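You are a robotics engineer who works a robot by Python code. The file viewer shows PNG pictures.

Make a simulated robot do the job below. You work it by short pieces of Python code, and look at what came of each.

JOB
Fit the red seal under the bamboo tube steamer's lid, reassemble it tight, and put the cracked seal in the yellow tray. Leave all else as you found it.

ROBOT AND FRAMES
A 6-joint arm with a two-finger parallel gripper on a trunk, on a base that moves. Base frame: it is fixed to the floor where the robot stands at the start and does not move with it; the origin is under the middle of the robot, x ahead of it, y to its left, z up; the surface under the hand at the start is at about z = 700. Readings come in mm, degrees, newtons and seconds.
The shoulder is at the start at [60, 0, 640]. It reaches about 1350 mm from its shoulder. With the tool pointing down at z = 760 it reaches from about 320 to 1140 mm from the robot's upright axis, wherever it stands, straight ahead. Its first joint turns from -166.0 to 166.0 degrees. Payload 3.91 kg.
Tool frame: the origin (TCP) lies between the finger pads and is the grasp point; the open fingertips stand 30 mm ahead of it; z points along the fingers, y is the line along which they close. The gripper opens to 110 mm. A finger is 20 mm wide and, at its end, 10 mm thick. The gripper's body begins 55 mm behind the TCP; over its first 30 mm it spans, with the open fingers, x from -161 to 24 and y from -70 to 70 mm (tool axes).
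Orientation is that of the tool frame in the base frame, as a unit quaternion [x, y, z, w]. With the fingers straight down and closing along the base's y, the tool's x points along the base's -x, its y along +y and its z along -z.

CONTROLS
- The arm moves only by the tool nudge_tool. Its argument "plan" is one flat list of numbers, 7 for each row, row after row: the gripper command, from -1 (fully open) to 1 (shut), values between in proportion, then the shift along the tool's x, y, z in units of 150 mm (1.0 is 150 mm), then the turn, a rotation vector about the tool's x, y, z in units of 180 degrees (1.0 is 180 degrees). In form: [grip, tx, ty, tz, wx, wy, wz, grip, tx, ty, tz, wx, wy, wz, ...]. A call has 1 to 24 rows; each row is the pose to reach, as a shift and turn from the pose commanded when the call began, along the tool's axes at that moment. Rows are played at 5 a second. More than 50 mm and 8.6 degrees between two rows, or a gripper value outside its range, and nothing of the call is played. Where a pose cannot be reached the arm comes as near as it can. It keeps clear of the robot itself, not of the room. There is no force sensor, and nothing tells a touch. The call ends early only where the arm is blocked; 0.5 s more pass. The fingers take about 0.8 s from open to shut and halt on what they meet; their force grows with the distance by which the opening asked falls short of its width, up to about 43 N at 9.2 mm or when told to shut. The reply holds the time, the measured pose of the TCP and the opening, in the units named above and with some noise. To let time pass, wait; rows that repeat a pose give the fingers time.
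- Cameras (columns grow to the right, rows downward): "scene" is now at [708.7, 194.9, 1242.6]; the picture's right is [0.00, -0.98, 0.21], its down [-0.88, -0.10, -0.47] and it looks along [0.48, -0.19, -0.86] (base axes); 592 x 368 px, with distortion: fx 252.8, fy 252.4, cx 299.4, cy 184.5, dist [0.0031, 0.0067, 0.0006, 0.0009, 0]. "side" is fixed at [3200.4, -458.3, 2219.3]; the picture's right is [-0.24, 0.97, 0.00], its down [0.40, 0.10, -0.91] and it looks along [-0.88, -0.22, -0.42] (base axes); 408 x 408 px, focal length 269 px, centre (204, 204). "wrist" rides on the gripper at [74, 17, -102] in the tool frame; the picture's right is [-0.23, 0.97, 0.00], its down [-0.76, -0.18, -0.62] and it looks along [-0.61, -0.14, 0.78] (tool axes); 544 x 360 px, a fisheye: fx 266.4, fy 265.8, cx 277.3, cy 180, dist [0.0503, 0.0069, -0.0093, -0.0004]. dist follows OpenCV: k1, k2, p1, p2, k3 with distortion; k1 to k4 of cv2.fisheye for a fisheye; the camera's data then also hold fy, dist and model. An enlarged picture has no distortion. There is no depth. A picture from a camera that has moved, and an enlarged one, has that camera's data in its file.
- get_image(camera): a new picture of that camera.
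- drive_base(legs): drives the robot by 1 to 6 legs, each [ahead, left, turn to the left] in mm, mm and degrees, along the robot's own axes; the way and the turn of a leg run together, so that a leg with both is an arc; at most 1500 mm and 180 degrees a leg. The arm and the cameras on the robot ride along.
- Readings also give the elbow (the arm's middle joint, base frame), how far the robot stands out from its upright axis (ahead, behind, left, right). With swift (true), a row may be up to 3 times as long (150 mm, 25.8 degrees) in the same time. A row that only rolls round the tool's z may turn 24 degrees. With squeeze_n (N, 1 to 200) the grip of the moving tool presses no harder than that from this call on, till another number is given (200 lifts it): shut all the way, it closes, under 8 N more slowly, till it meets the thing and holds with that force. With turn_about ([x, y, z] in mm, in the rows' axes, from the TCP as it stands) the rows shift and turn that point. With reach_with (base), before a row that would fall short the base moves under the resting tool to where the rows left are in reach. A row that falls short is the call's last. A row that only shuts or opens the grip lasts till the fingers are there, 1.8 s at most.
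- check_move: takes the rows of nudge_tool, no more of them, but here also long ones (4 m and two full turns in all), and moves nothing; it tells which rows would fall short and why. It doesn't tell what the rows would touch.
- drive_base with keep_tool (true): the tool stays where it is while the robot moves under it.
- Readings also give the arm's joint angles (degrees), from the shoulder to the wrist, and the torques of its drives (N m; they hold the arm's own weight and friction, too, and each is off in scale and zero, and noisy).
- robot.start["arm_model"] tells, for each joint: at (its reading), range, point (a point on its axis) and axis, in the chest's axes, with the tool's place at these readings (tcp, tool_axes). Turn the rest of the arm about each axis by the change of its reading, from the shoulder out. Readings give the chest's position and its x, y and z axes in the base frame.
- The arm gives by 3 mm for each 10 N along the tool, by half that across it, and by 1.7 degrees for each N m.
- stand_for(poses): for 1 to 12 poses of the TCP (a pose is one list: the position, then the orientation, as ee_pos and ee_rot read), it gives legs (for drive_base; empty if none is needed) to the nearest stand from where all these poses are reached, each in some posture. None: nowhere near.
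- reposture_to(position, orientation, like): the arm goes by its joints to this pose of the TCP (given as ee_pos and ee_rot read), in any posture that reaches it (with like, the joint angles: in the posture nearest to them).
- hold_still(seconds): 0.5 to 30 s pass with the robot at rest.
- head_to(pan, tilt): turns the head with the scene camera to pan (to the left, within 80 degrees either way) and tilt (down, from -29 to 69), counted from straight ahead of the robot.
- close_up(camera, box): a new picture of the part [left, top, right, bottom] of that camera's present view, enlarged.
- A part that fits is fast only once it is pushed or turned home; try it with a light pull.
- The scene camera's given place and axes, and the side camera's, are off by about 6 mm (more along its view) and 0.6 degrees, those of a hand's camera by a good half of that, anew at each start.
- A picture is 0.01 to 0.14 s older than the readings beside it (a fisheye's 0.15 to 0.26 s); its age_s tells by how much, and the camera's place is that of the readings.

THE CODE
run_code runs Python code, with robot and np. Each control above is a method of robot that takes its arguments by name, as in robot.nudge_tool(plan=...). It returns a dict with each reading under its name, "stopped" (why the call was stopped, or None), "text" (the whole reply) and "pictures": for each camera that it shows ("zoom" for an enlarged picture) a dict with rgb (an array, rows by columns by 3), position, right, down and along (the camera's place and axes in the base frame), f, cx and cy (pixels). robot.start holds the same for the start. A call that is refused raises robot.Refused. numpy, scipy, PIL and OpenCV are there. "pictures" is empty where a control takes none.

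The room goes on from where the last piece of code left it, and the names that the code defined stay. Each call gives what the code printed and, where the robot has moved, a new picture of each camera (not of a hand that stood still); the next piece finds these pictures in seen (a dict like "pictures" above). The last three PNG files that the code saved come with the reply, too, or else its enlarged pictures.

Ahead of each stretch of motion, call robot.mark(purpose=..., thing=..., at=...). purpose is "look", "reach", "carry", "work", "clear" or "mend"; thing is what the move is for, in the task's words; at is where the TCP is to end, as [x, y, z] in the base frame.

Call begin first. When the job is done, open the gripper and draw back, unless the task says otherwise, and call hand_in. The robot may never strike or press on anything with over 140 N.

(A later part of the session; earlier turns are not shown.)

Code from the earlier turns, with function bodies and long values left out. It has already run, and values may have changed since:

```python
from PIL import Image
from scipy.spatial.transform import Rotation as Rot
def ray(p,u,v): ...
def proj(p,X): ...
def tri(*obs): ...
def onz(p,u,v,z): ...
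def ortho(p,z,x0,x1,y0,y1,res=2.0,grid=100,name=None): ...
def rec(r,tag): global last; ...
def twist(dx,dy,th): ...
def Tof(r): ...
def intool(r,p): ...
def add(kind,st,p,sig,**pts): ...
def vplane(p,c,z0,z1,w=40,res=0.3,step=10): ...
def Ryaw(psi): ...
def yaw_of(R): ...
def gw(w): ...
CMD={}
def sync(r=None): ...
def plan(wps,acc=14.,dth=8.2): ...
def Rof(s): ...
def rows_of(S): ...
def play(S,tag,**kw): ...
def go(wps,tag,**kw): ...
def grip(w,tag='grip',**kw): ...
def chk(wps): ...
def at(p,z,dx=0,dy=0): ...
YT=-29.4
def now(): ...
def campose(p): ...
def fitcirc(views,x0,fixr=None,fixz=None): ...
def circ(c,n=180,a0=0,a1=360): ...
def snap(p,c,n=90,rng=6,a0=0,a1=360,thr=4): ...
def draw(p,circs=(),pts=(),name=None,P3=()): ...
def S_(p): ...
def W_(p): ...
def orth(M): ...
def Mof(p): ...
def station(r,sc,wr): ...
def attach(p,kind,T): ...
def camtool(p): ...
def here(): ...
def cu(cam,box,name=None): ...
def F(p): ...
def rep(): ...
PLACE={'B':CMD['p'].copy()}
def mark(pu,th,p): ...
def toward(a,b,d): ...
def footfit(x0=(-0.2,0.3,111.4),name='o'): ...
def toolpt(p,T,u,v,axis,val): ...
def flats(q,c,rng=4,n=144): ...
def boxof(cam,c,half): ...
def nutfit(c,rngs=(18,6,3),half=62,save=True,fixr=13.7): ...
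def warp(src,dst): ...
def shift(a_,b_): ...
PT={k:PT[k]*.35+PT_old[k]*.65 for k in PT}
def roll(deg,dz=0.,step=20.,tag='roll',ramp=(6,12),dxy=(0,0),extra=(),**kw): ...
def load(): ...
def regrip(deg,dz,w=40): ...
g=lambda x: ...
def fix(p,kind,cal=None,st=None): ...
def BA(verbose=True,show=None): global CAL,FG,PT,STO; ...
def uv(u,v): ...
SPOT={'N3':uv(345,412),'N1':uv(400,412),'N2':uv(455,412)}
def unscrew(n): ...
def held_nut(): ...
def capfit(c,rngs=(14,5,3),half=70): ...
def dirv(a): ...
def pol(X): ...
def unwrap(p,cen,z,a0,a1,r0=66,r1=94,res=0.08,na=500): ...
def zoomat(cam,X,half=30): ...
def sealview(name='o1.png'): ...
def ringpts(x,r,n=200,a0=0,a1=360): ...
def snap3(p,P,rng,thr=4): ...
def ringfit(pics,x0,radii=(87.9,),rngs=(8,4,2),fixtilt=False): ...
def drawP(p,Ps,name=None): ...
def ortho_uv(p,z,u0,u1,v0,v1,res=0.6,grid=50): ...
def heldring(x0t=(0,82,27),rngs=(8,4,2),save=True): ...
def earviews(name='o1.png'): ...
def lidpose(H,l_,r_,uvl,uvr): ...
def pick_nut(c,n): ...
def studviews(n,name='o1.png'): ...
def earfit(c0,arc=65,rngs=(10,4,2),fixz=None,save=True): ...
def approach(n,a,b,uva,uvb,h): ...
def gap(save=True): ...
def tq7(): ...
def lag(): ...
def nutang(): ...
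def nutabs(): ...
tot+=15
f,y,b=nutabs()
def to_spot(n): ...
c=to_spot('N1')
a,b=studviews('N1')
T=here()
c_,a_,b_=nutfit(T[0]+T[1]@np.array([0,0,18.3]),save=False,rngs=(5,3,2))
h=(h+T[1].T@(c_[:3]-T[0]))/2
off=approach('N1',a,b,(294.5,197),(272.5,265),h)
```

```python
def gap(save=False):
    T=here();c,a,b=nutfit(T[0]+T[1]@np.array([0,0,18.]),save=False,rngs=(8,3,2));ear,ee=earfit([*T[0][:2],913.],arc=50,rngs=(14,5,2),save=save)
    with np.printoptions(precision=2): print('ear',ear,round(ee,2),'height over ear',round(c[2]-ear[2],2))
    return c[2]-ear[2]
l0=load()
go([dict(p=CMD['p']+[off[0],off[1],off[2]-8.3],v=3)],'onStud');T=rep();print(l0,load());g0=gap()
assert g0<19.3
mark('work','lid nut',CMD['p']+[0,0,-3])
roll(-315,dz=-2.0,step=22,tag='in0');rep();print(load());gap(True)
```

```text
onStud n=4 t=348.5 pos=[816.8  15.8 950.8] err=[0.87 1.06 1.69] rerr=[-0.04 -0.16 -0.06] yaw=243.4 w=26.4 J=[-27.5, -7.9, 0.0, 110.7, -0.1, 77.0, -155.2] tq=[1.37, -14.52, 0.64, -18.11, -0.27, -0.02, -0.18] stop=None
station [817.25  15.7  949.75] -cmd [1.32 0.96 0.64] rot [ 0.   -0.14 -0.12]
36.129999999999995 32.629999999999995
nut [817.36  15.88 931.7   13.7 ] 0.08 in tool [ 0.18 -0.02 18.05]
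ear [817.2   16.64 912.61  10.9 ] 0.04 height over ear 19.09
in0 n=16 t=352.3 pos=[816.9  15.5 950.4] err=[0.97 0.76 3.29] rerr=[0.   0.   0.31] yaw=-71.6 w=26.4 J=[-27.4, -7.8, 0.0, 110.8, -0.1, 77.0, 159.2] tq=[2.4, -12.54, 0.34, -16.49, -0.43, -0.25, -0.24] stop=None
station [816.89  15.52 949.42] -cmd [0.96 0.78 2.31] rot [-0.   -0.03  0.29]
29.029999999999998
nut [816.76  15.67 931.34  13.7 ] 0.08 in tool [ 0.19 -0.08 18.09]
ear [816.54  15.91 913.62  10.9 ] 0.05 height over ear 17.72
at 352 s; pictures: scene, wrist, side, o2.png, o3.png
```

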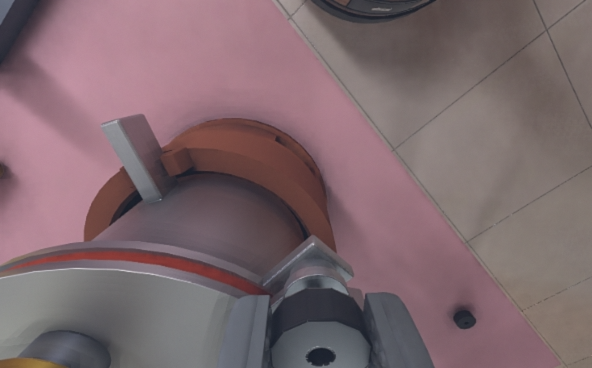

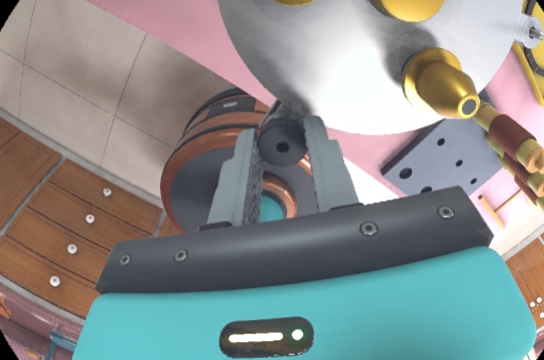

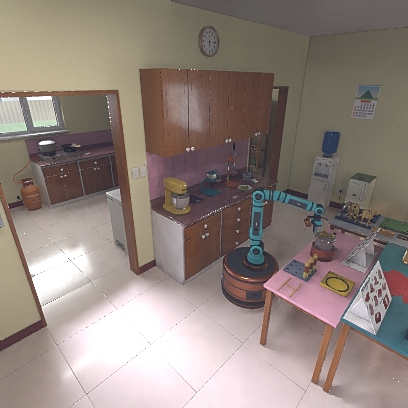

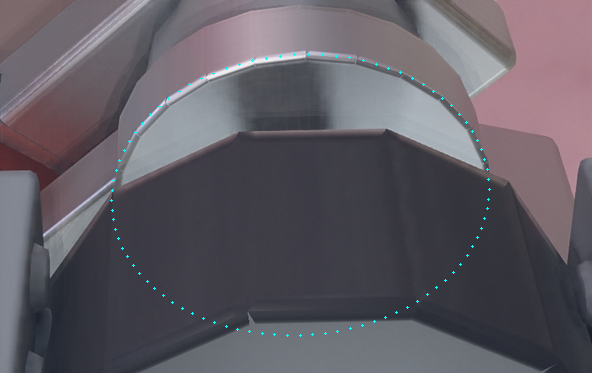

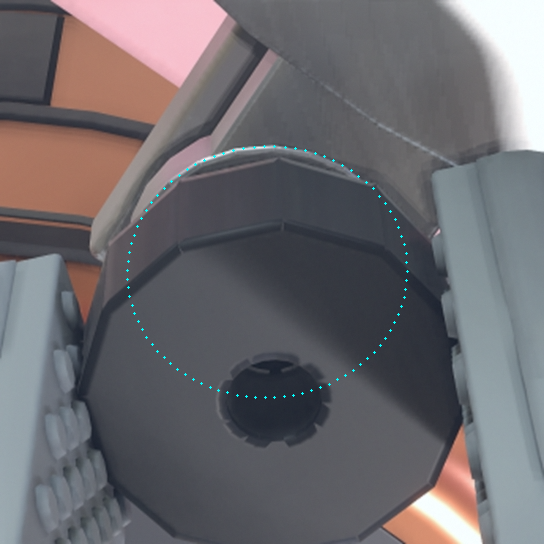

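```python
def run_down():
    for i in range(3):
        regrip(300,2.0 if i==0 else 0);assert 25<last['width']<28
        roll(-300,dz=-0.8,step=23,ramp=(12,),tag='in%d'%(i+1));gap(i==2)
        if abs(tq7()+0.22)>0.25: print('torque early');break
run_down();tot=1215
```

```text
regrip n=16 t=356.3 pos=[816.9  15.4 950.4] err=[0.97 0.66 1.29] rerr=[ 0.55 -0.38 -0.24] yaw=228.4 w=39.9 J=[-27.5, -8.1, 0.0, 111.0, -0.2, 76.4, -140.1] tq=[1.24, -16.46, 0.46, -19.17, 0.09, -0.09, -0.24] stop=None
close n=1 t=356.8 pos=[816.6  15.4 950.3] err=[0.67 0.66 1.19] rerr=[ 0.55 -0.38 -0.24] yaw=228.4 w=26.1 J=[-27.5, -8.1, 0.0, 111.0, -0.2, 76.4, -140.1] tq=[2.17, -16.45, 0.35, -18.4, 0.03, 0.19, -0.25] stop=None
in1 n=14 t=360.3 pos=[816.6  15.9 948. ] err=[ 0.67  1.16 -0.31] rerr=[ 0.03 -0.16 -0.01] yaw=-71.6 w=26.1 J=[-27.5, -7.8, 0.0, 110.9, -0.1, 76.8, 159.6] tq=[1.82, -14.9, 0.27, -20.18, 0.2, -0.89, -0.26] stop=None
nut [816.79  15.84 929.81  13.7 ] 0.07 in tool [ 0.05 -0.05 17.98]
ear [816.62  16.16 913.12  10.9 ] 0.06 height over ear 16.69
regrip n=15 t=364.2 pos=[817.6  15.3 948.6] err=[1.67 0.56 0.29] rerr=[ 0.35 -0.22  0.12] yaw=228.4 w=40.2 J=[-27.5, -8.0, 0.0, 111.1, -0.2, 76.4, -140.4] tq=[1.72, -16.2, 0.47, -19.2, 0.07, -0.07, -0.24] stop=None
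close n=1 t=364.7 pos=[817.6  15.3 948.6] err=[1.67 0.56 0.29] rerr=[ 0.35 -0.22  0.17] yaw=228.4 w=25.8 J=[-27.5, -8.0, 0.0, 111.1, -0.2, 76.4, -140.4] tq=[1.55, -16.93, 0.37, -18.28, 0.03, 0.09, -0.16] stop=None
in2 n=14 t=368.2 pos=[816.6  16.5 946.9] err=[ 0.67  1.76 -0.61] rerr=[-0.04 -0.25  0.15] yaw=-71.6 w=25.8 J=[-27.5, -7.9, 0.0, 111.0, -0.2, 76.6, 159.5] tq=[2.04, -16.95, 0.33, -21.28, -0.33, -0.19, -0.21] stop=None
nut [816.52  15.93 929.08  13.7 ] 0.07 in tool [-0.33 -0.13 17.16]
ear [816.33  16.14 913.19  10.9 ] 0.05 height over ear 15.89
regrip n=15 t=372.3 pos=[816.1  14.7 948.7] err=[ 0.17 -0.04  1.19] rerr=[ 0.3  -0.12  0.12] yaw=228.4 w=39.9 J=[-27.5, -7.9, 0.0, 110.9, -0.1, 76.5, -140.4] tq=[1.26, -15.61, 0.56, -18.75, 0.04, -0.01, -0.2] stop=None
close n=1 t=372.8 pos=[815.6  15.5 947.8] err=[-0.33  0.76  0.29] rerr=[ 0.2  -0.16  0.12] yaw=228.4 w=25.9 J=[-27.5, -7.9, 0.0, 111.0, -0.2, 76.6, -140.4] tq=[1.28, -17.07, 0.37, -19.03, 0.12, 0.13, -0.18] stop=None
in3 n=14 t=376.3 pos=[817.3  15.8 948.4] err=[1.37 1.06 1.69] rerr=[-0.07 -0.09 -0.01] yaw=-71.6 w=25.9 J=[-27.5, -7.8, 0.0, 111.0, -0.1, 76.6, 159.6] tq=[0.42, -16.81, 0.26, -18.63, 0.44, 0.41, -0.26] stop=None
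nut [817.7   15.88 929.15  13.7 ] 0.08 in tool [-0.6  -0.07 17.7 ]
ear [817.27  15.93 913.63  10.9 ] 0.05 height over ear 15.52
at 376 s; pictures: scene, wrist, side, o2.png, o3.png
```

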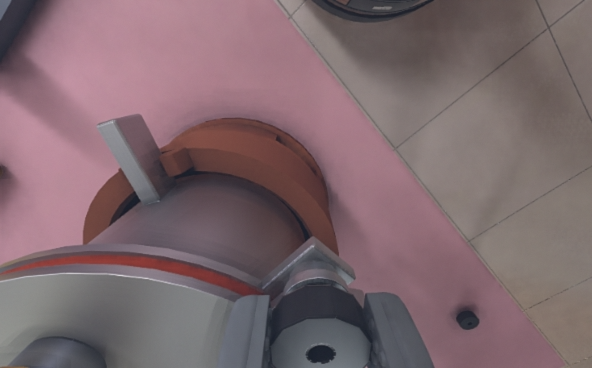

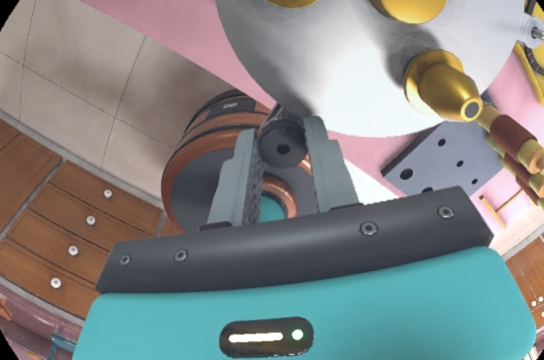

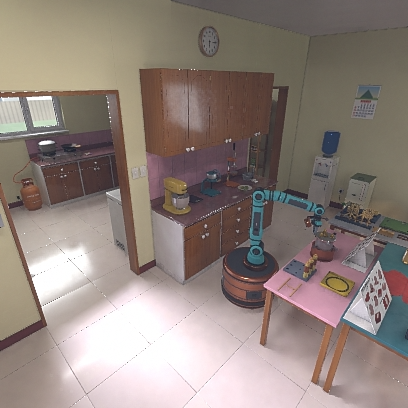

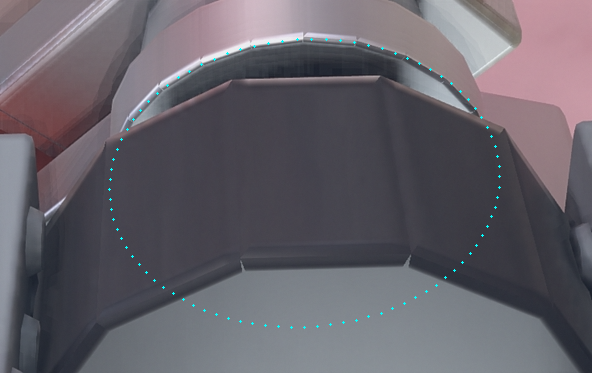

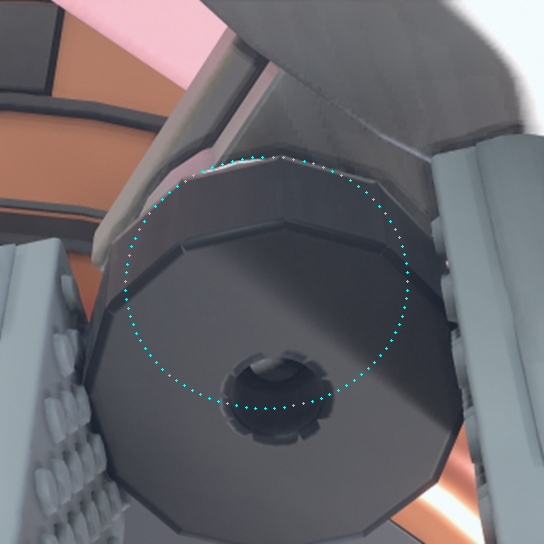

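```python
def tighten():
    global tot
    regrip(300,0)
    T=Rot.from_matrix(CMD['R']@Ryaw(CMD['yaw']).T).as_rotvec(degrees=True)
    a=np.cumsum([12]+[22]*9+[16,12,10,8,7,6,6]);print(a[-1])
    play(np.array([[*(CMD['p']+[0,0,-0.7*x/a[-1]]),CMD['yaw']-x,CMD['w'],*T] for x in a]),'in4');tot+=a[-1]
    f,y,b=nutabs();print(tot,tq7(),round(lag(),2),last['width'],f,y)
    while CMD['yaw']>-70:
        roll(-12.5,step=5,ramp=(),tag='snug');tot+=12.5;f2,y,b=nutabs();adv=(f[0]-f2[0]+5)%30-5;f=f2
        print(tot,tq7(),round(lag(),2),last['width'],f,y,'nut advanced',round(adv,1))
        if adv<2.5: break
    Image.fromarray(g(b['rgb'])).save('o1.png')
tighten()
```

```text
regrip n=15 t=380.3 pos=[816.8  15.3 946.2] err=[ 0.87  0.56 -0.51] rerr=[ 0.35 -0.22  0.12] yaw=228.4 w=40.3 J=[-27.5, -7.9, 0.0, 111.1, -0.2, 76.4, -140.4] tq=[1.52, -15.67, -0.02, -18.82, 0.06, -0.15, -0.22] stop=None
close n=1 t=380.9 pos=[816.6  15.1 945.9] err=[ 0.67  0.36 -0.81] rerr=[ 0.25 -0.27  0.01] yaw=228.4 w=26.0 J=[-27.5, -7.9, 0.0, 111.1, -0.3, 76.4, -140.4] tq=[1.63, -16.02, 0.01, -18.99, 0.13, 0.05, -0.15] stop=None
275
in4 n=17 t=384.9 pos=[816.5  14.6 945. ] err=[ 0.57 -0.14 -1.01] rerr=[0.  0.  0.8] yaw=-46.6 w=26.1 J=[-27.4, -7.8, 0.0, 111.1, 0.0, 76.5, 133.8] tq=[3.25, -15.13, 0.16, -19.63, -0.01, -0.6, 0.34] stop=None
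nut [816.1   16.12 927.6   13.7 ] 0.11 in tool [ 0.4  -0.12 17.62]
1490 0.34 0.75 26.1 (17.3, 0.14, 13.72) -45.8
snug n=3 t=386.0 pos=[816.5  14.2 945. ] err=[ 0.57 -0.54 -1.01] rerr=[-0.04  0.16  0.79] yaw=-59.1 w=26.8 J=[-27.5, -7.8, 0.0, 111.1, -0.1, 76.7, 146.3] tq=[3.12, -15.14, 0.45, -19.61, -0.19, -0.66, 0.27] stop=None
nut [816.08  15.95 928.09  13.7 ] 0.11 in tool [ 0.34  0.02 17.42]
1502.5 0.27 0.83 26.8 (11.4, 0.07, 13.65) -58.3 nut advanced 5.9
snug n=3 t=387.1 pos=[816.2  14.1 945.1] err=[ 0.27 -0.64 -0.91] rerr=[0.32 0.05 0.4 ] yaw=-71.6 w=26.4 J=[-27.5, -7.9, 0.0, 111.2, 0.0, 76.4, 159.2] tq=[2.66, -16.59, 0.29, -20.86, -0.22, -0.16, -0.05] stop=None
nut [816.2   15.29 928.01  13.7 ] 0.12 in tool [ 0.19  0.15 17.47]
1515.0 -0.05 0.38 26.4 (17.8, 0.01, 13.67) -71.2 nut advanced 23.6
at 387 s; pictures: scene, wrist, side, o1.png
```

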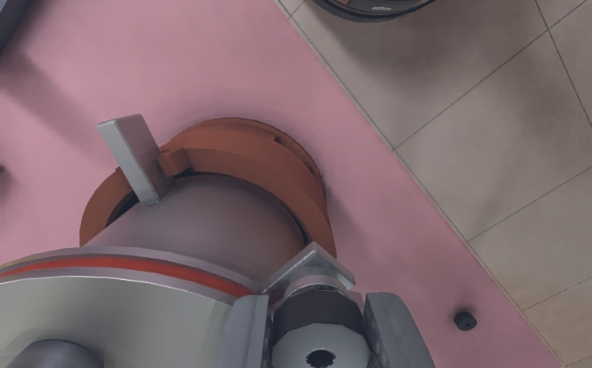

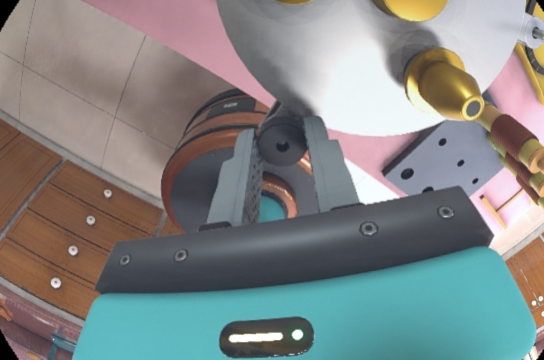

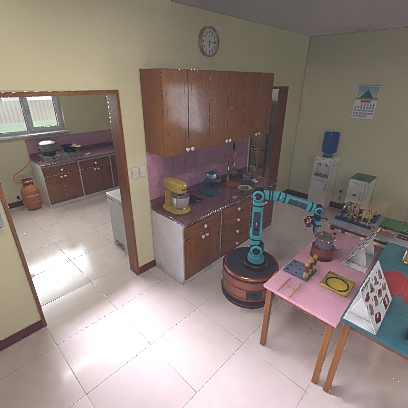

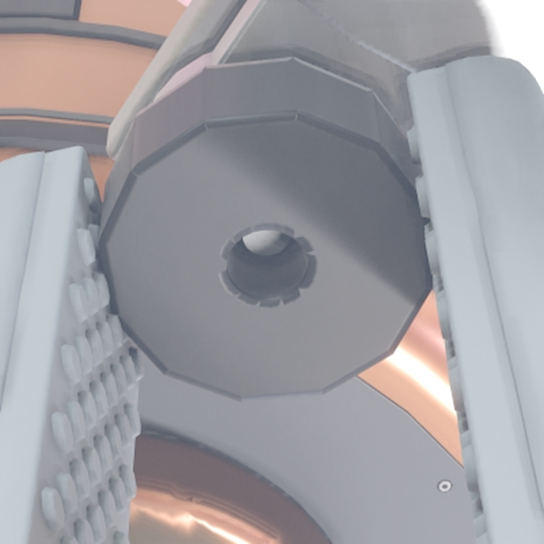

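```python
c=to_spot('N3')
h=pick_nut(c,'N3')
a,b=studviews('N3')
```

```text
open n=1 t=387.7 pos=[815.7  14.7 947.2] err=[-0.23 -0.04  1.19] rerr=[ 0.16  0.03 -0.01] yaw=-71.6 w=42.7 J=[-27.5, -7.9, 0.0, 111.1, 0.0, 76.5, 159.7] tq=[1.18, -15.85, 0.37, -18.89, -0.02, -0.03, -0.16] stop=None
hoverNut n=23 t=392.8 pos=[503.5 190.9 759. ] err=[0.68 1.32 2.  ] rerr=[-0.07 -0.32 -0.15] yaw=63.4 w=42.7 J=[-52.8, 19.3, 0.0, 98.8, -0.3, 61.8, 50.2] tq=[1.41, -40.3, 0.11, -17.45, -0.02, -0.24, -0.17] stop=None
station [503.61 191.11 757.46] -cmd [0.78 1.53 0.46] rot [-0.03 -0.31 -0.16]
nut [504.67 190.09 714.23  13.7 ] 0.13 in tool [ 0.52 -1.19 43.23]
flats (3.6, 0.17, 13.63)
atNut n=3 t=393.9 pos=[505.4 190.9 733.6] err=[1.62 2.24 0.9 ] rerr=[-0.04 -0.16 -0.22] yaw=63.4 w=42.7 J=[-52.8, 20.1, 0.0, 100.4, -0.3, 59.3, 50.2] tq=[0.85, -40.3, 0.43, -17.85, 0.03, -0.25, -0.16] stop=None
station [504.69 190.19 733.41] -cmd [0.92 1.53 0.71] rot [-0.   -0.22 -0.2 ]
closeNut n=1 t=394.7 pos=[503.9 190.5 733.2] err=[0.12 1.84 0.5 ] rerr=[-0.07 -0.32 -0.15] yaw=63.4 w=26.2 J=[-52.7, 20.2, 0.0, 100.3, -0.3, 59.4, 50.2] tq=[1.15, -41.52, 0.45, -17.52, -0.05, -0.28, -0.15] stop=None
nut [505.02 191.13 714.55  13.7 ] 0.08 in tool [-0.62 -0.08 17.88]
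overStud n=24 t=400.1 pos=[ 937.9  117.5 1012.6] err=[ 2.07 -1.34 -2.4 ] rerr=[ 0.37 -0.19 -0.21] yaw=237.3 w=26.2 J=[-16.8, 2.7, 0.0, 93.1, -0.2, 83.7, -159.8] tq=[1.27, -25.63, 0.42, -19.53, 0.08, -0.15, -0.2] stop=None
overStud n=3 t=401.3 pos=[968.  112.1 985.2] err=[ 2.2 -1.9  1.2] rerr=[ 0.32 -0.07 -0.22] yaw=243.4 w=26.2 J=[-13.9, 3.1, 0.0, 95.6, -0.1, 80.9, -168.9] tq=[1.46, -27.31, 0.14, -19.4, 0.15, -0.13, -0.22] stop=None
station [968.55 112.29 984.89] -cmd [ 2.75 -1.71  0.89] rot [ 0.27 -0.1  -0.15]
nut [968.3  111.82 966.97  13.7 ] 0.08 in tool [-0.62 -0.   17.92]
at 401 s; pictures: scene, wrist, side, o1.png
```

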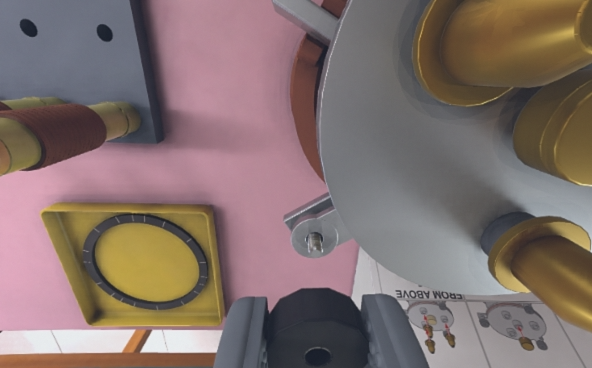

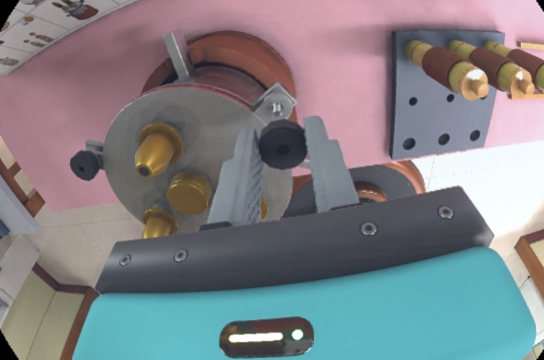

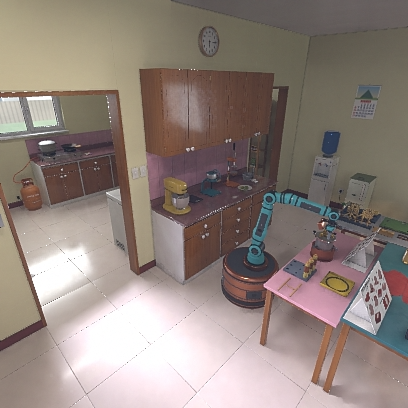

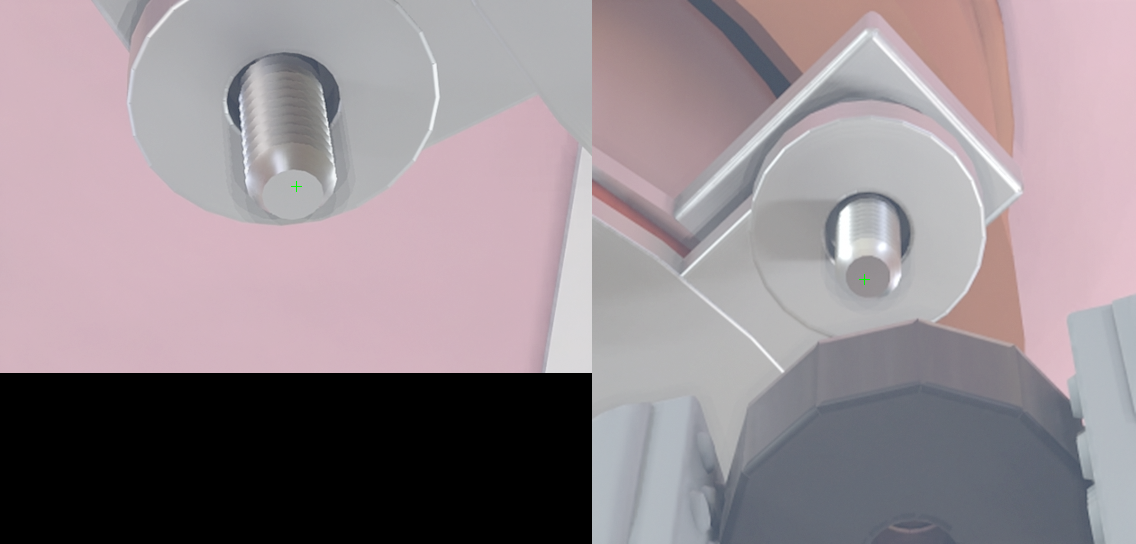

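```python
off=approach('N3',a,b,(293,194.5),(276,276.5),h)
```

```text
stud [966.64 115.02 923.4 ] [0.14 0.14] ear [966.37 114.98 913.11  10.9 ] 0.07005733357165342 nut foot [968.32 111.9  951.97]
nearStud n=3 t=402.3 pos=[964.7 117.1 961.1] err=[ 0.58 -0.03  2.87] rerr=[ 0.22 -0.13 -0.06] yaw=243.4 w=26.2 J=[-14.3, 3.6, 0.0, 97.6, -0.1, 78.4, -168.5] tq=[1.33, -27.7, 0.64, -19.32, 0.18, -0.09, -0.14] stop=None
station [964.93 116.91 960.19] -cmd [ 0.81 -0.22  1.96] rot [ 0.19 -0.12 -0.05]
ear [966.41 115.85 913.19  10.9 ] 0.061996983036781514 stud [966.68 115.9  923.48] nut foot [964.72 116.47 927.27] off [ 1.96 -0.57 -3.79]
at 402 s; pictures: scene, wrist, side, o2.png, o3.png
```

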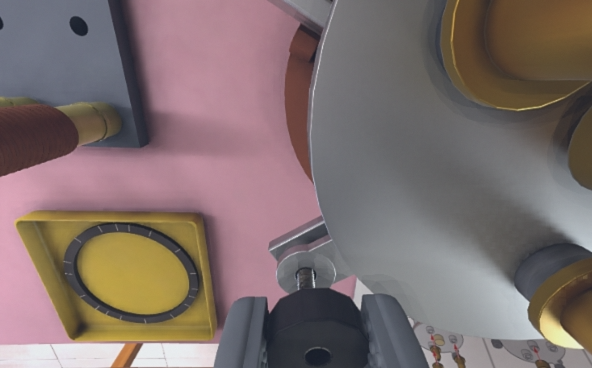

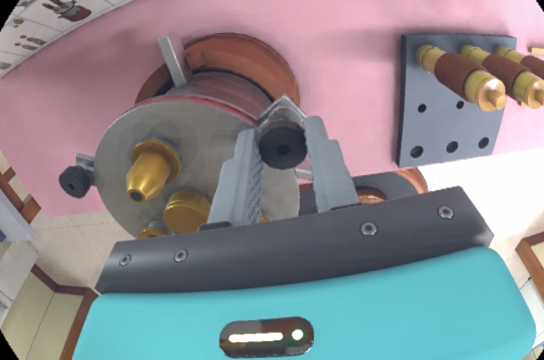

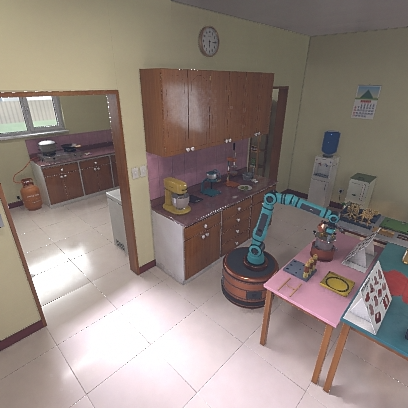

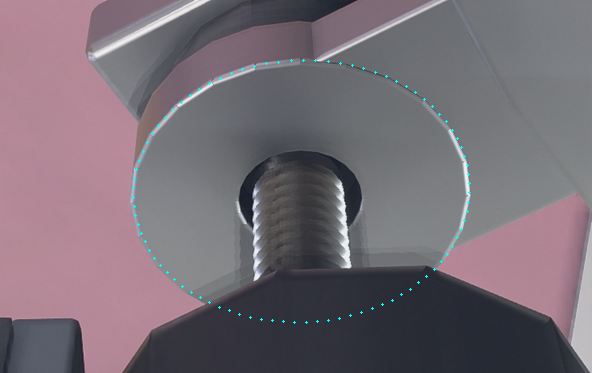

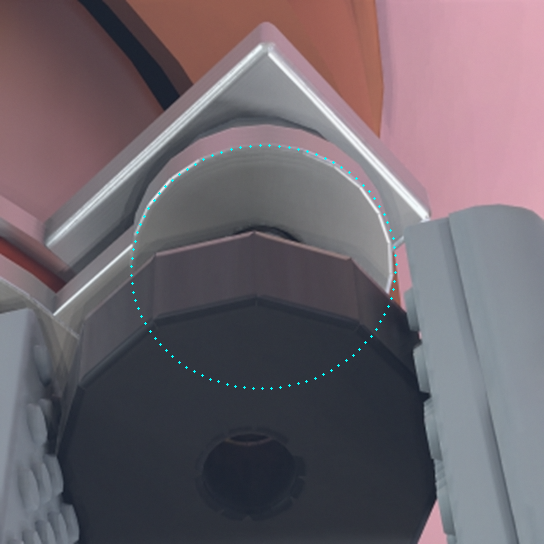

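```python
go([dict(p=CMD['p']+[1.8,-0.9,-2],v=3)],'align');T=rep()
ear2,ee=earfit([966.4,115.5,913.1],rngs=(12,4,2));nut=T[0]+T[1]@(h+[0,0,15]);off=ear2[:3]+[0.27,0.04,10.3]-nut;print(ear2,off)
assert np.linalg.norm(off[:2])<1.1
l0=load()
go([dict(p=CMD['p']+[off[0],off[1],off[2]-8.0],v=3)],'onStud');T=rep();print(l0,load());g0=gap()
assert g0<19.3
mark('work','lid nut',CMD['p']+[0,0,-3])
roll(-315,dz=-2.0,step=22,tag='in0');rep();print(load());gap(True)
```

```text
align n=1 t=402.8 pos=[966.8 115.6 959.3] err=[ 0.88 -0.63  3.07] rerr=[ 0.28 -0.23 -0.06] yaw=243.4 w=26.2 J=[-14.2, 3.6, 0.0, 97.9, -0.1, 78.1, -168.7] tq=[1.65, -27.82, 0.37, -19.05, 0.03, -0.07, -0.25] stop=None
station [966.62 115.77 957.72] -cmd [ 0.7  -0.46  1.49] rot [ 0.22 -0.15 -0.06]
[967.  115.3 913.3  10.9] [ 0.9 -0.  -1.2]
onStud n=4 t=403.9 pos=[966.8 115.8 949.5] err=[ 0.03 -0.41  2.49] rerr=[ 0.22 -0.13  0.04] yaw=243.4 w=26.2 J=[-14.0, 3.7, 0.0, 98.5, 0.1, 77.3, -168.8] tq=[2.96, -25.96, 0.38, -16.74, -0.52, 0.16, -0.19] stop=None
station [967.65 116.5  949.43] -cmd [0.88 0.3  2.42] rot [ 0.27 -0.02 -0.01]
46.870000000000005 42.7
nut [967.49 116.1  931.95  13.7 ] 0.06 in tool [-0.51  0.06 17.48]
ear [967.59 117.1  911.81  10.9 ] 0.06 height over ear 20.14
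Traceback (most recent call last):
  File "code114", line 7, in <module>
    assert g0<19.3
           ^^^^^^^
AssertionError
at 404 s; pictures: scene, wrist, side, o2.png, o3.png
```

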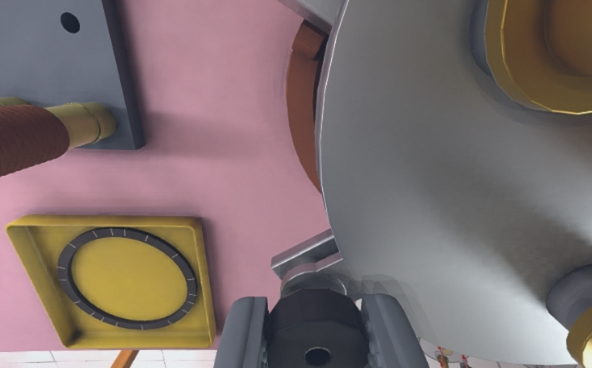

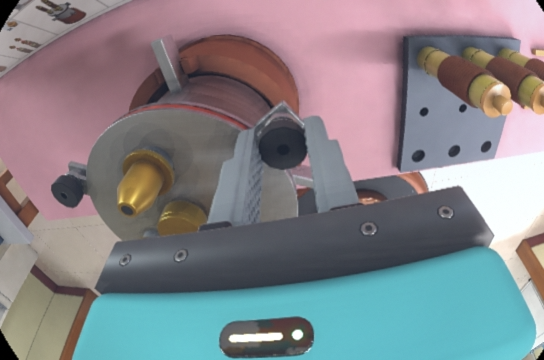

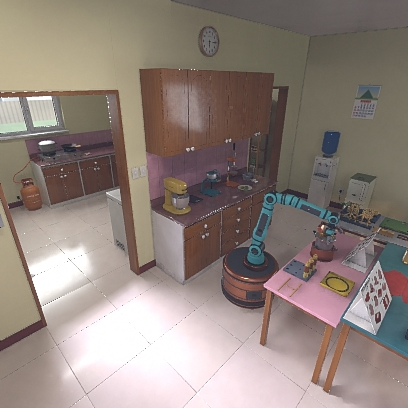

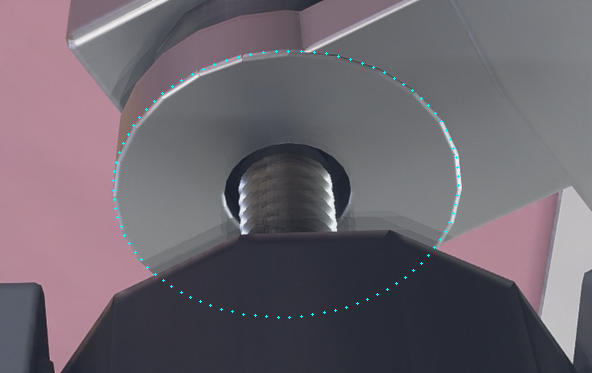

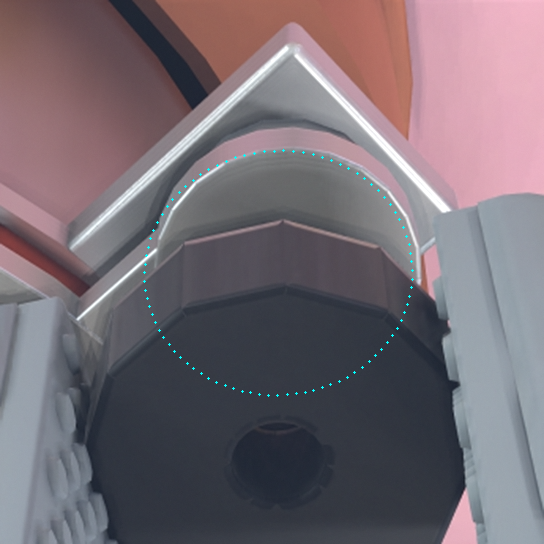

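```python
mark('work','lid nut',CMD['p']+[0,0,-3])
roll(-315,dz=-1.6,step=22,tag='in0');rep();print(load());gap(False)
run_down();tot=1215
```

```text
in0 n=16 t=407.8 pos=[968.  117.6 947.1] err=[1.23 1.39 1.69] rerr=[0.04 0.25 0.24] yaw=-71.6 w=26.2 J=[-14.0, 4.0, 0.0, 98.4, 0.2, 77.5, 145.9] tq=[3.42, -23.26, 0.66, -17.56, -0.67, -0.7, -0.29] stop=None
station [967.79 117.13 947.48] -cmd [1.02 0.92 2.07] rot [-0.04  0.21  0.17]
40.82
nut [968.03 116.74 929.83  13.7 ] 0.08 in tool [-0.46  0.16 17.66]
ear [967.85 116.14 912.65  10.9 ] 0.06 height over ear 17.18
regrip n=16 t=411.9 pos=[967.7 115.9 947.8] err=[ 0.93 -0.31  0.39] rerr=[ 0.35 -0.22  0.01] yaw=228.4 w=40.3 J=[-14.0, 3.7, 0.0, 98.6, 0.1, 77.0, -153.8] tq=[0.98, -27.23, 0.18, -19.25, 0.21, -0.01, -0.17] stop=None
close n=1 t=412.4 pos=[968.1 115.6 947.9] err=[ 1.33 -0.61  0.49] rerr=[ 0.35 -0.22  0.01] yaw=228.4 w=26.0 J=[-14.0, 3.8, 0.0, 98.6, 0.1, 77.0, -153.9] tq=[1.67, -28.33, 0.21, -18.02, 0.07, 0.39, -0.2] stop=None
in1 n=14 t=415.9 pos=[968.1 116.8 947.6] err=[1.33 0.59 0.99] rerr=[ 0.16  0.03 -0.26] yaw=-71.6 w=26.0 J=[-14.0, 3.9, 0.0, 98.5, 0.1, 77.2, 146.4] tq=[4.18, -26.51, 0.69, -19.31, -0.84, -0.13, -0.27] stop=None
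nut [967.25 117.15 929.64  13.7 ] 0.04 in tool [-0.42 -0.15 17.42]
ear [967.17 117.75 912.26  10.9 ] 0.04 height over ear 17.38
regrip n=15 t=419.8 pos=[968.6 117.6 947.9] err=[1.83 1.39 1.29] rerr=[ 0.19 -0.42  0.01] yaw=228.4 w=40.2 J=[-14.1, 3.9, 0.0, 98.6, -0.3, 77.1, -153.7] tq=[0.88, -27.03, 0.65, -19.31, -0.01, 0.05, -0.22] stop=None
close n=1 t=420.8 pos=[968.8 117.5 948.1] err=[2.03 1.29 1.49] rerr=[ 0.3  -0.12 -0.09] yaw=228.4 w=26.2 J=[-14.0, 3.8, 0.0, 98.6, -0.1, 77.0, -153.8] tq=[1.58, -29.09, -0.08, -19.52, 0.02, 0.18, -0.18] stop=None
in2 n=14 t=424.3 pos=[965.8 117.2 947.5] err=[-0.97  0.99  1.69] rerr=[ 0.23  0.12 -0.26] yaw=-71.6 w=26.2 J=[-14.1, 3.9, 0.0, 98.6, 0.1, 77.1, 146.3] tq=[3.19, -29.23, 0.15, -19.74, -0.66, 0.38, -0.2] stop=None
nut [966.62 117.14 929.1   13.7 ] 0.04 in tool [-0.72 -0.14 17.42]
ear [966.43 117.67 912.52  10.9 ] 0.05 height over ear 16.58
regrip n=15 t=428.2 pos=[966.5 117.6 946.3] err=[-0.27  1.39  0.49] rerr=[ 0.26 -0.01  0.01] yaw=228.4 w=40.1 J=[-14.1, 3.8, 0.0, 98.7, 0.0, 77.0, -153.8] tq=[1.71, -27.64, -0.04, -19.2, 0.17, -0.02, -0.21] stop=None
close n=1 t=428.7 pos=[966.6 117.4 946.5] err=[-0.17  1.19  0.69] rerr=[ 0.15 -0.06  0.01] yaw=228.4 w=26.2 J=[-14.1, 3.8, 0.0, 98.6, 0.0, 77.1, -153.8] tq=[1.4, -28.5, 0.37, -19.69, -0.02, 0.16, -0.15] stop=None
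in3 n=14 t=432.3 pos=[965.8 115.1 946.5] err=[-0.97 -1.11  1.49] rerr=[ 0.09 -0.07 -0.1 ] yaw=-71.6 w=26.2 J=[-14.0, 3.9, 0.0, 98.7, 0.0, 77.2, 146.2] tq=[2.97, -29.65, 0.24, -19.59, -0.45, 0.37, -0.22] stop=None
nut [967.04 116.15 928.6   13.7 ] 0.07 in tool [-0.5  -0.06 17.69]
ear [966.63 116.58 912.93  10.9 ] 0.04 height over ear 15.67
at 432 s; pictures: scene, wrist, side, o2.png, o3.png
```

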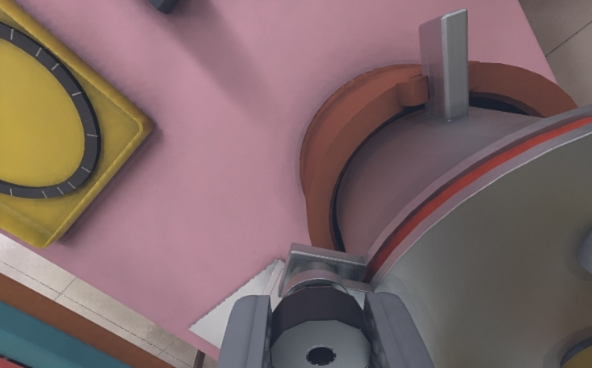

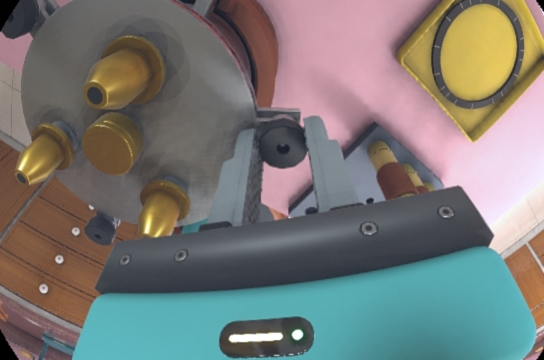

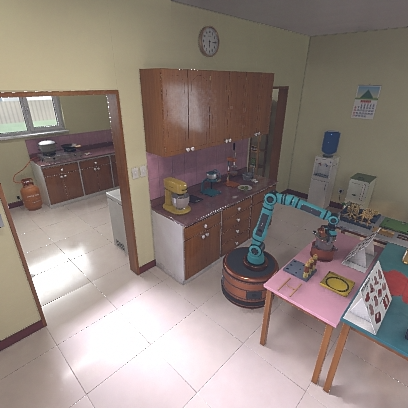

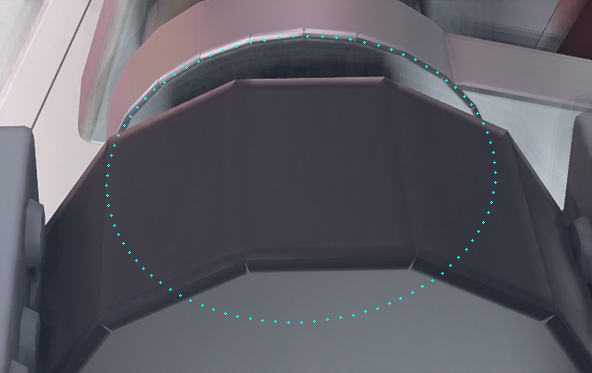

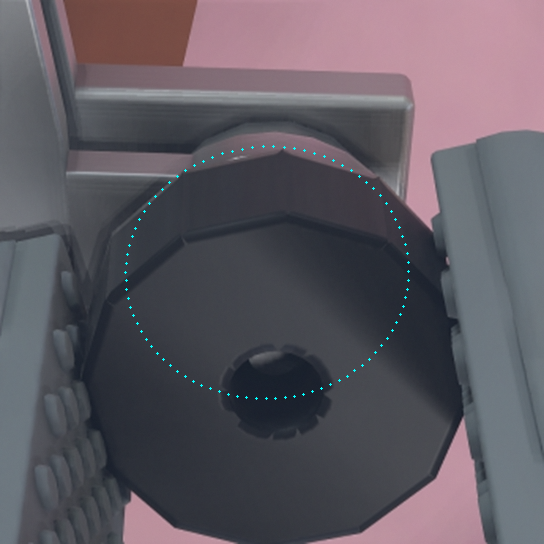

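```python
tighten()
```

```text
regrip n=15 t=436.2 pos=[967.6 117.4 947.6] err=[0.83 1.19 2.59] rerr=[ 0.35 -0.22  0.01] yaw=228.4 w=40.3 J=[-14.0, 3.8, 0.0, 98.7, -0.1, 76.9, -153.9] tq=[1.13, -27.72, 0.16, -19.02, 0.03, -0.11, -0.2] stop=None
close n=1 t=436.7 pos=[967.1 117.6 947.5] err=[0.33 1.39 2.49] rerr=[ 0.35 -0.22  0.01] yaw=228.4 w=26.1 J=[-14.0, 3.8, 0.0, 98.7, -0.1, 76.9, -153.9] tq=[2.94, -27.5, 0.07, -18.48, -0.25, 0.33, -0.28] stop=None
275
in4 n=17 t=440.7 pos=[967.1 115.6 947.6] err=[ 0.33 -0.61  3.29] rerr=[0.15 0.06 0.95] yaw=-46.6 w=26.2 J=[-14.0, 3.9, 0.0, 98.7, 0.0, 77.2, 120.3] tq=[3.04, -26.1, 0.24, -19.63, -0.03, -0.65, 0.32] stop=None
nut [966.81 116.45 928.72  13.7 ] 0.12 in tool [ 0.47 -0.08 17.6 ]
1490 0.32 0.86 26.2 (17.7, 0.15, 13.68) -45.7
snug n=3 t=441.7 pos=[967.2 115.2 947.5] err=[ 0.43 -1.01  3.19] rerr=[0.27 0.24 0.95] yaw=-59.1 w=26.5 J=[-13.9, 3.8, 0.0, 98.8, 0.1, 77.0, 132.5] tq=[3.12, -26.72, 0.05, -19.59, -0.17, -0.76, 0.19] stop=None
nut [967.3  116.16 928.69  13.7 ] 0.11 in tool [ 0.17 -0.29 17.6 ]
1502.5 0.19 0.94 26.5 (19.7, 0.02, 13.62) -58.2 nut advanced -2.0
at 442 s; pictures: scene, wrist, side, o1.png
```

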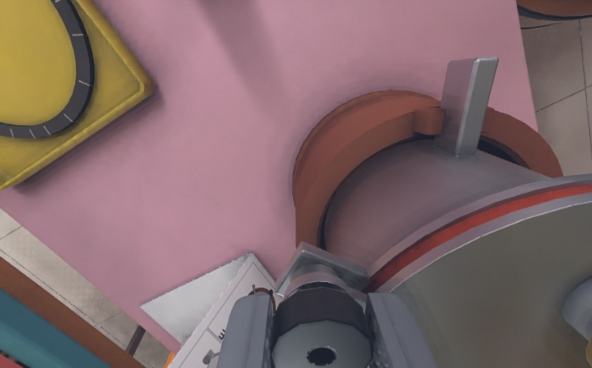

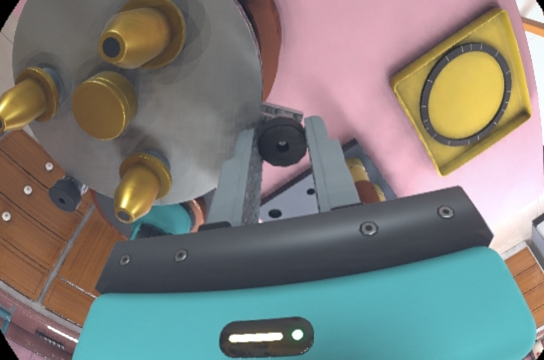

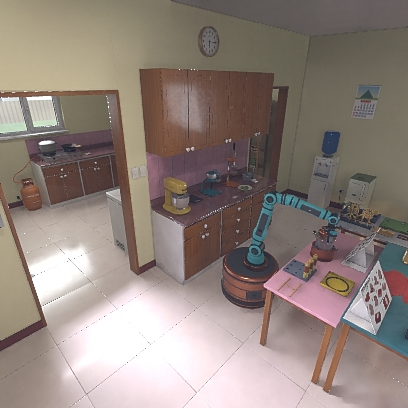

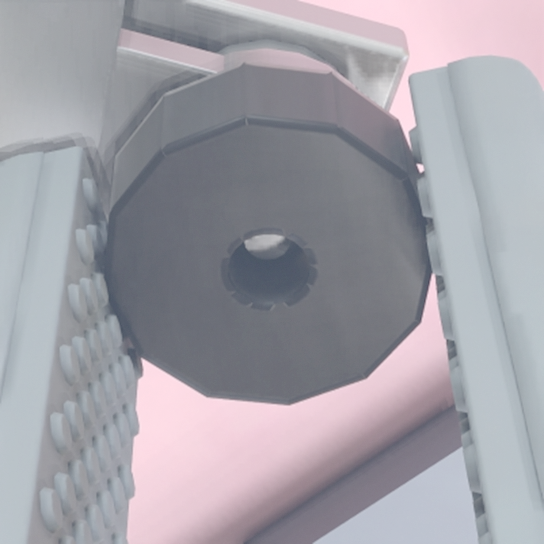

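```python
p0=CMD['p'].copy()
mark('clear','lid nut',at(p0,985))
grip(44,'open')
xy=PLACE['A'][:2]+[0.3,0.3]
mark('reach','bamboo tube',at(xy,831))
go([dict(p=at(p0,965),v=12),dict(p=at(p0,990),r=15,v=25),dict(p=at(xy,960),yaw=YT,w=66,r=30),dict(p=at(xy,831),v=26)],'atTubeA');rep()
c,a,b=footfit((0,0,114))
draw(F(a),[c],name='o1.png');draw(F(b),[c],name='o2.png');
```

```text
open n=1 t=442.3 pos=[967.6 117.1 945.8] err=[0.83 0.89 1.49] rerr=[ 0.34 -0.33 -0.13] yaw=-59.1 w=43.4 J=[-14.1, 3.8, 0.0, 98.8, -0.2, 76.7, 133.8] tq=[1.46, -27.69, 0.4, -19.13, -0.06, -0.19, -0.21] stop=None
atTubeA n=17 t=446.9 pos=[1252.2  -69.8  832.2] err=[1.59 0.73 1.2 ] rerr=[ 0.41 -0.23 -0.15] yaw=-29.4 w=65.6 J=[17.5, 5.3, 0.0, 109.4, 0.2, 64.8, 72.4] tq=[1.35, -27.85, 0.43, -18.51, -0.05, -0.26, -0.18] stop=None
station [1252.38  -69.47  831.56] -cmd [1.77 1.06 0.56] rot [ 0.37 -0.18 -0.12]
foot [1251.94  -68.43  719.06   17.  ] 0.23662454979992636 in tool [  0.85  -0.1  112.5 ]
at 447 s; pictures: scene, wrist, side, o1.png, o2.png
```

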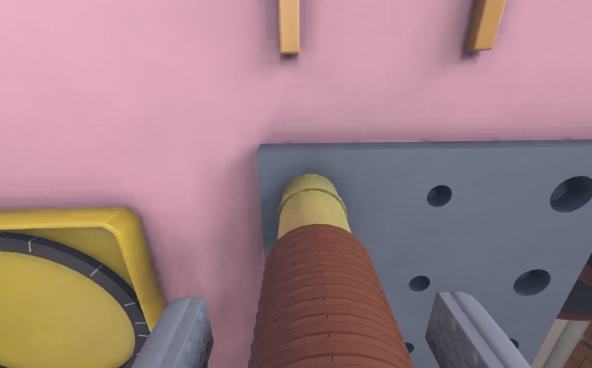

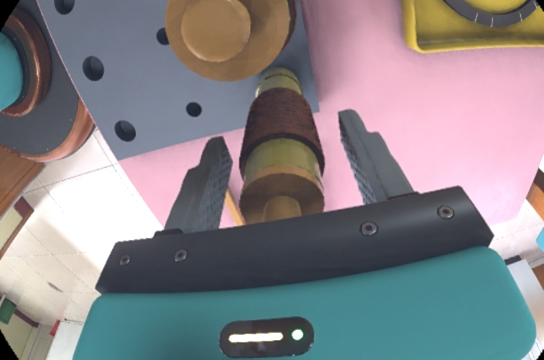

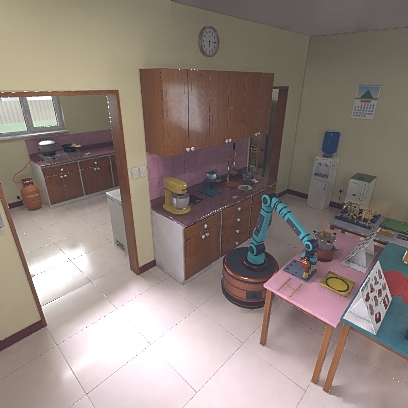

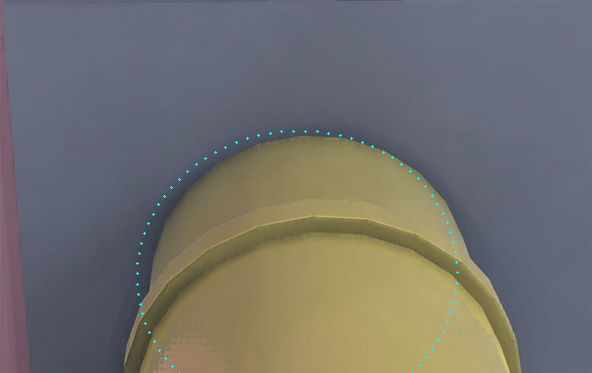

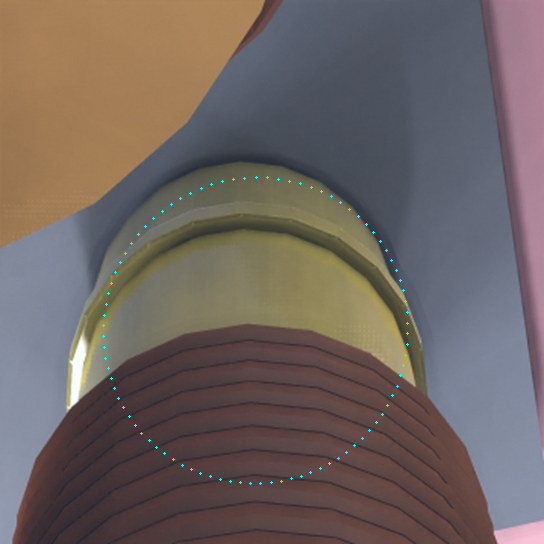

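```python
def flangefit(xy):
    y=CMD['yaw'];c2=np.array([xy[0],xy[1],925.,18.2]);a=cu('scene',[255,120,355,220]);b=cu('wrist',[240,35,325,120])
    for rng in (16,6,3):
        vs=[(F(a),snap(F(a),c2,50,rng,y-85,y+85)),(F(b),snap(F(b),c2,50,rng,y+95,y+265))];c2,e=fitcirc(vs,c2,fixr=18.1)
    with np.printoptions(precision=2): print('flange',c2,round(e,2))
    return c2,a,b
def carry_tube(n,ft):
    p0=CMD['p'].copy();tgt=PT[n][:2]+[0.5,0]-(Ryaw(YT)@np.array([ft[0],0,0]))[:2]-[-0.2,0.6]
    mark('carry','bamboo tube',at(tgt,1040))
    grip(0,'closeTube');assert 37<last['width']<41
    go([dict(p=p0+[0,0,22],v=12),dict(p=at(p0,1112),r=70,v=40),dict(p=at(tgt,1112),r=18),dict(p=at(tgt,1090),v=14)],'overNozzle');rep()
    c,_,_=footfit((ft[0],0,113));c2,a,b=flangefit(PT[n][:2]+[0.5,0])
    draw(F(a),[c,c2],name='o1.png');draw(F(b),[c,c2],name='o2.png')
    print('off',c2[:3]-c[:3]);return c2[:3]-c[:3]
off=carry_tube('A',(1.8,0))
```

```text
closeTube n=1 t=448.0 pos=[1251.9  -69.8  832.2] err=[1.29 0.73 1.2 ] rerr=[ 0.3  -0.2  -0.15] yaw=-29.4 w=39.0 J=[17.4, 5.3, 0.0, 109.4, 0.1, 64.9, 72.5] tq=[0.99, -27.86, 0.4, -17.54, -0.05, 0.0, -0.17] stop=None
overNozzle n=22 t=453.8 pos=[ 813.3  104.1 1091.7] err=[ 0.68 -0.35  1.7 ] rerr=[ 0.33 -0.09 -0.15] yaw=-29.4 w=39.0 J=[-28.1, 0.4, 0.0, 87.6, -0.1, 91.7, 118.1] tq=[1.7, -24.33, 0.38, -19.6, -0.04, -0.05, -0.23] stop=None
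station [ 813.04  104.83 1090.87] -cmd [0.43 0.37 0.87] rot [ 0.28 -0.09 -0.11]
foot [812.3  105.98 978.1   17.  ] 0.06366638451702654 in tool [  1.08   0.07 112.77]
flange [811.58 107.02 932.09  18.09] 0.17
off [ -0.7   1.  -46. ]
at 454 s; pictures: scene, wrist, side, o1.png, o2.png
```

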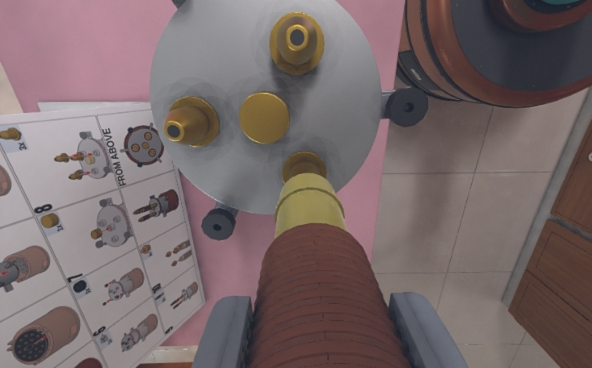

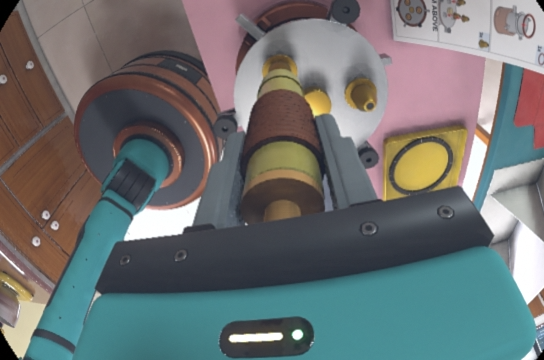

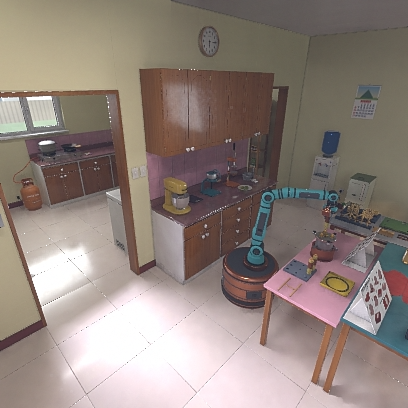

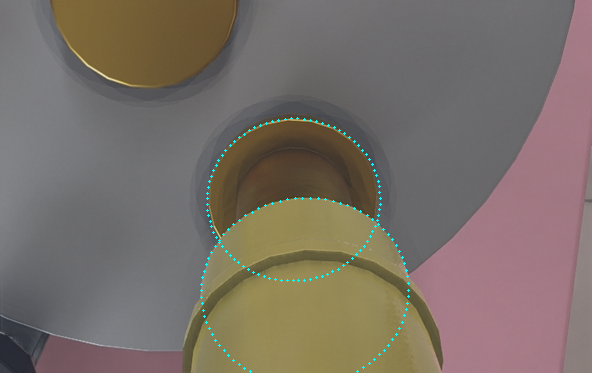

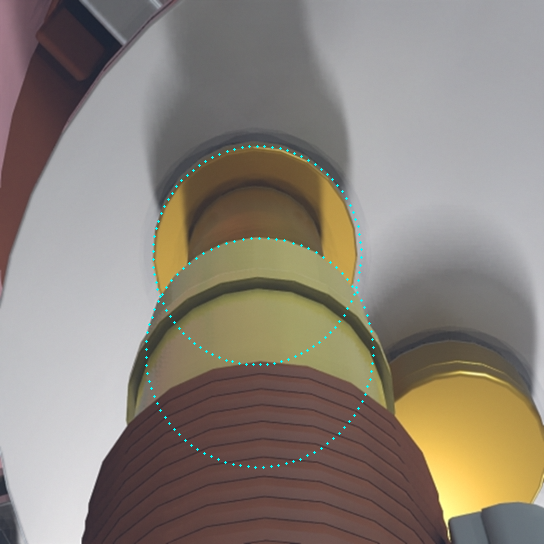

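```python
xy=CMD['p'][:2]+off[:2]*0.8;z0=CMD['p'][2];zs=z0-48.8;l0=load()
go([dict(p=at(xy,zs+28),v=12,r=3),dict(p=at(xy,zs),v=7)],'onNozzle');T=rep();print(l0,load(),'foot z',T[0][2]-112.8)
```

```text
onNozzle n=6 t=455.4 pos=[ 812.7  105.2 1043.1] err=[ 0.67 -0.09  1.9 ] rerr=[ 0.19 -0.17 -0.15] yaw=-29.4 w=39.0 J=[-28.2, 0.1, 0.0, 92.8, -0.1, 86.7, 118.2] tq=[1.18, -23.66, 0.2, -18.23, -0.08, -0.1, -0.15] stop=None
station [ 812.33  105.65 1042.41] -cmd [0.3  0.36 1.21] rot [ 0.18 -0.11 -0.11]
43.93 41.89 foot z 929.6069602040852
at 455 s; pictures: scene, wrist, side
```

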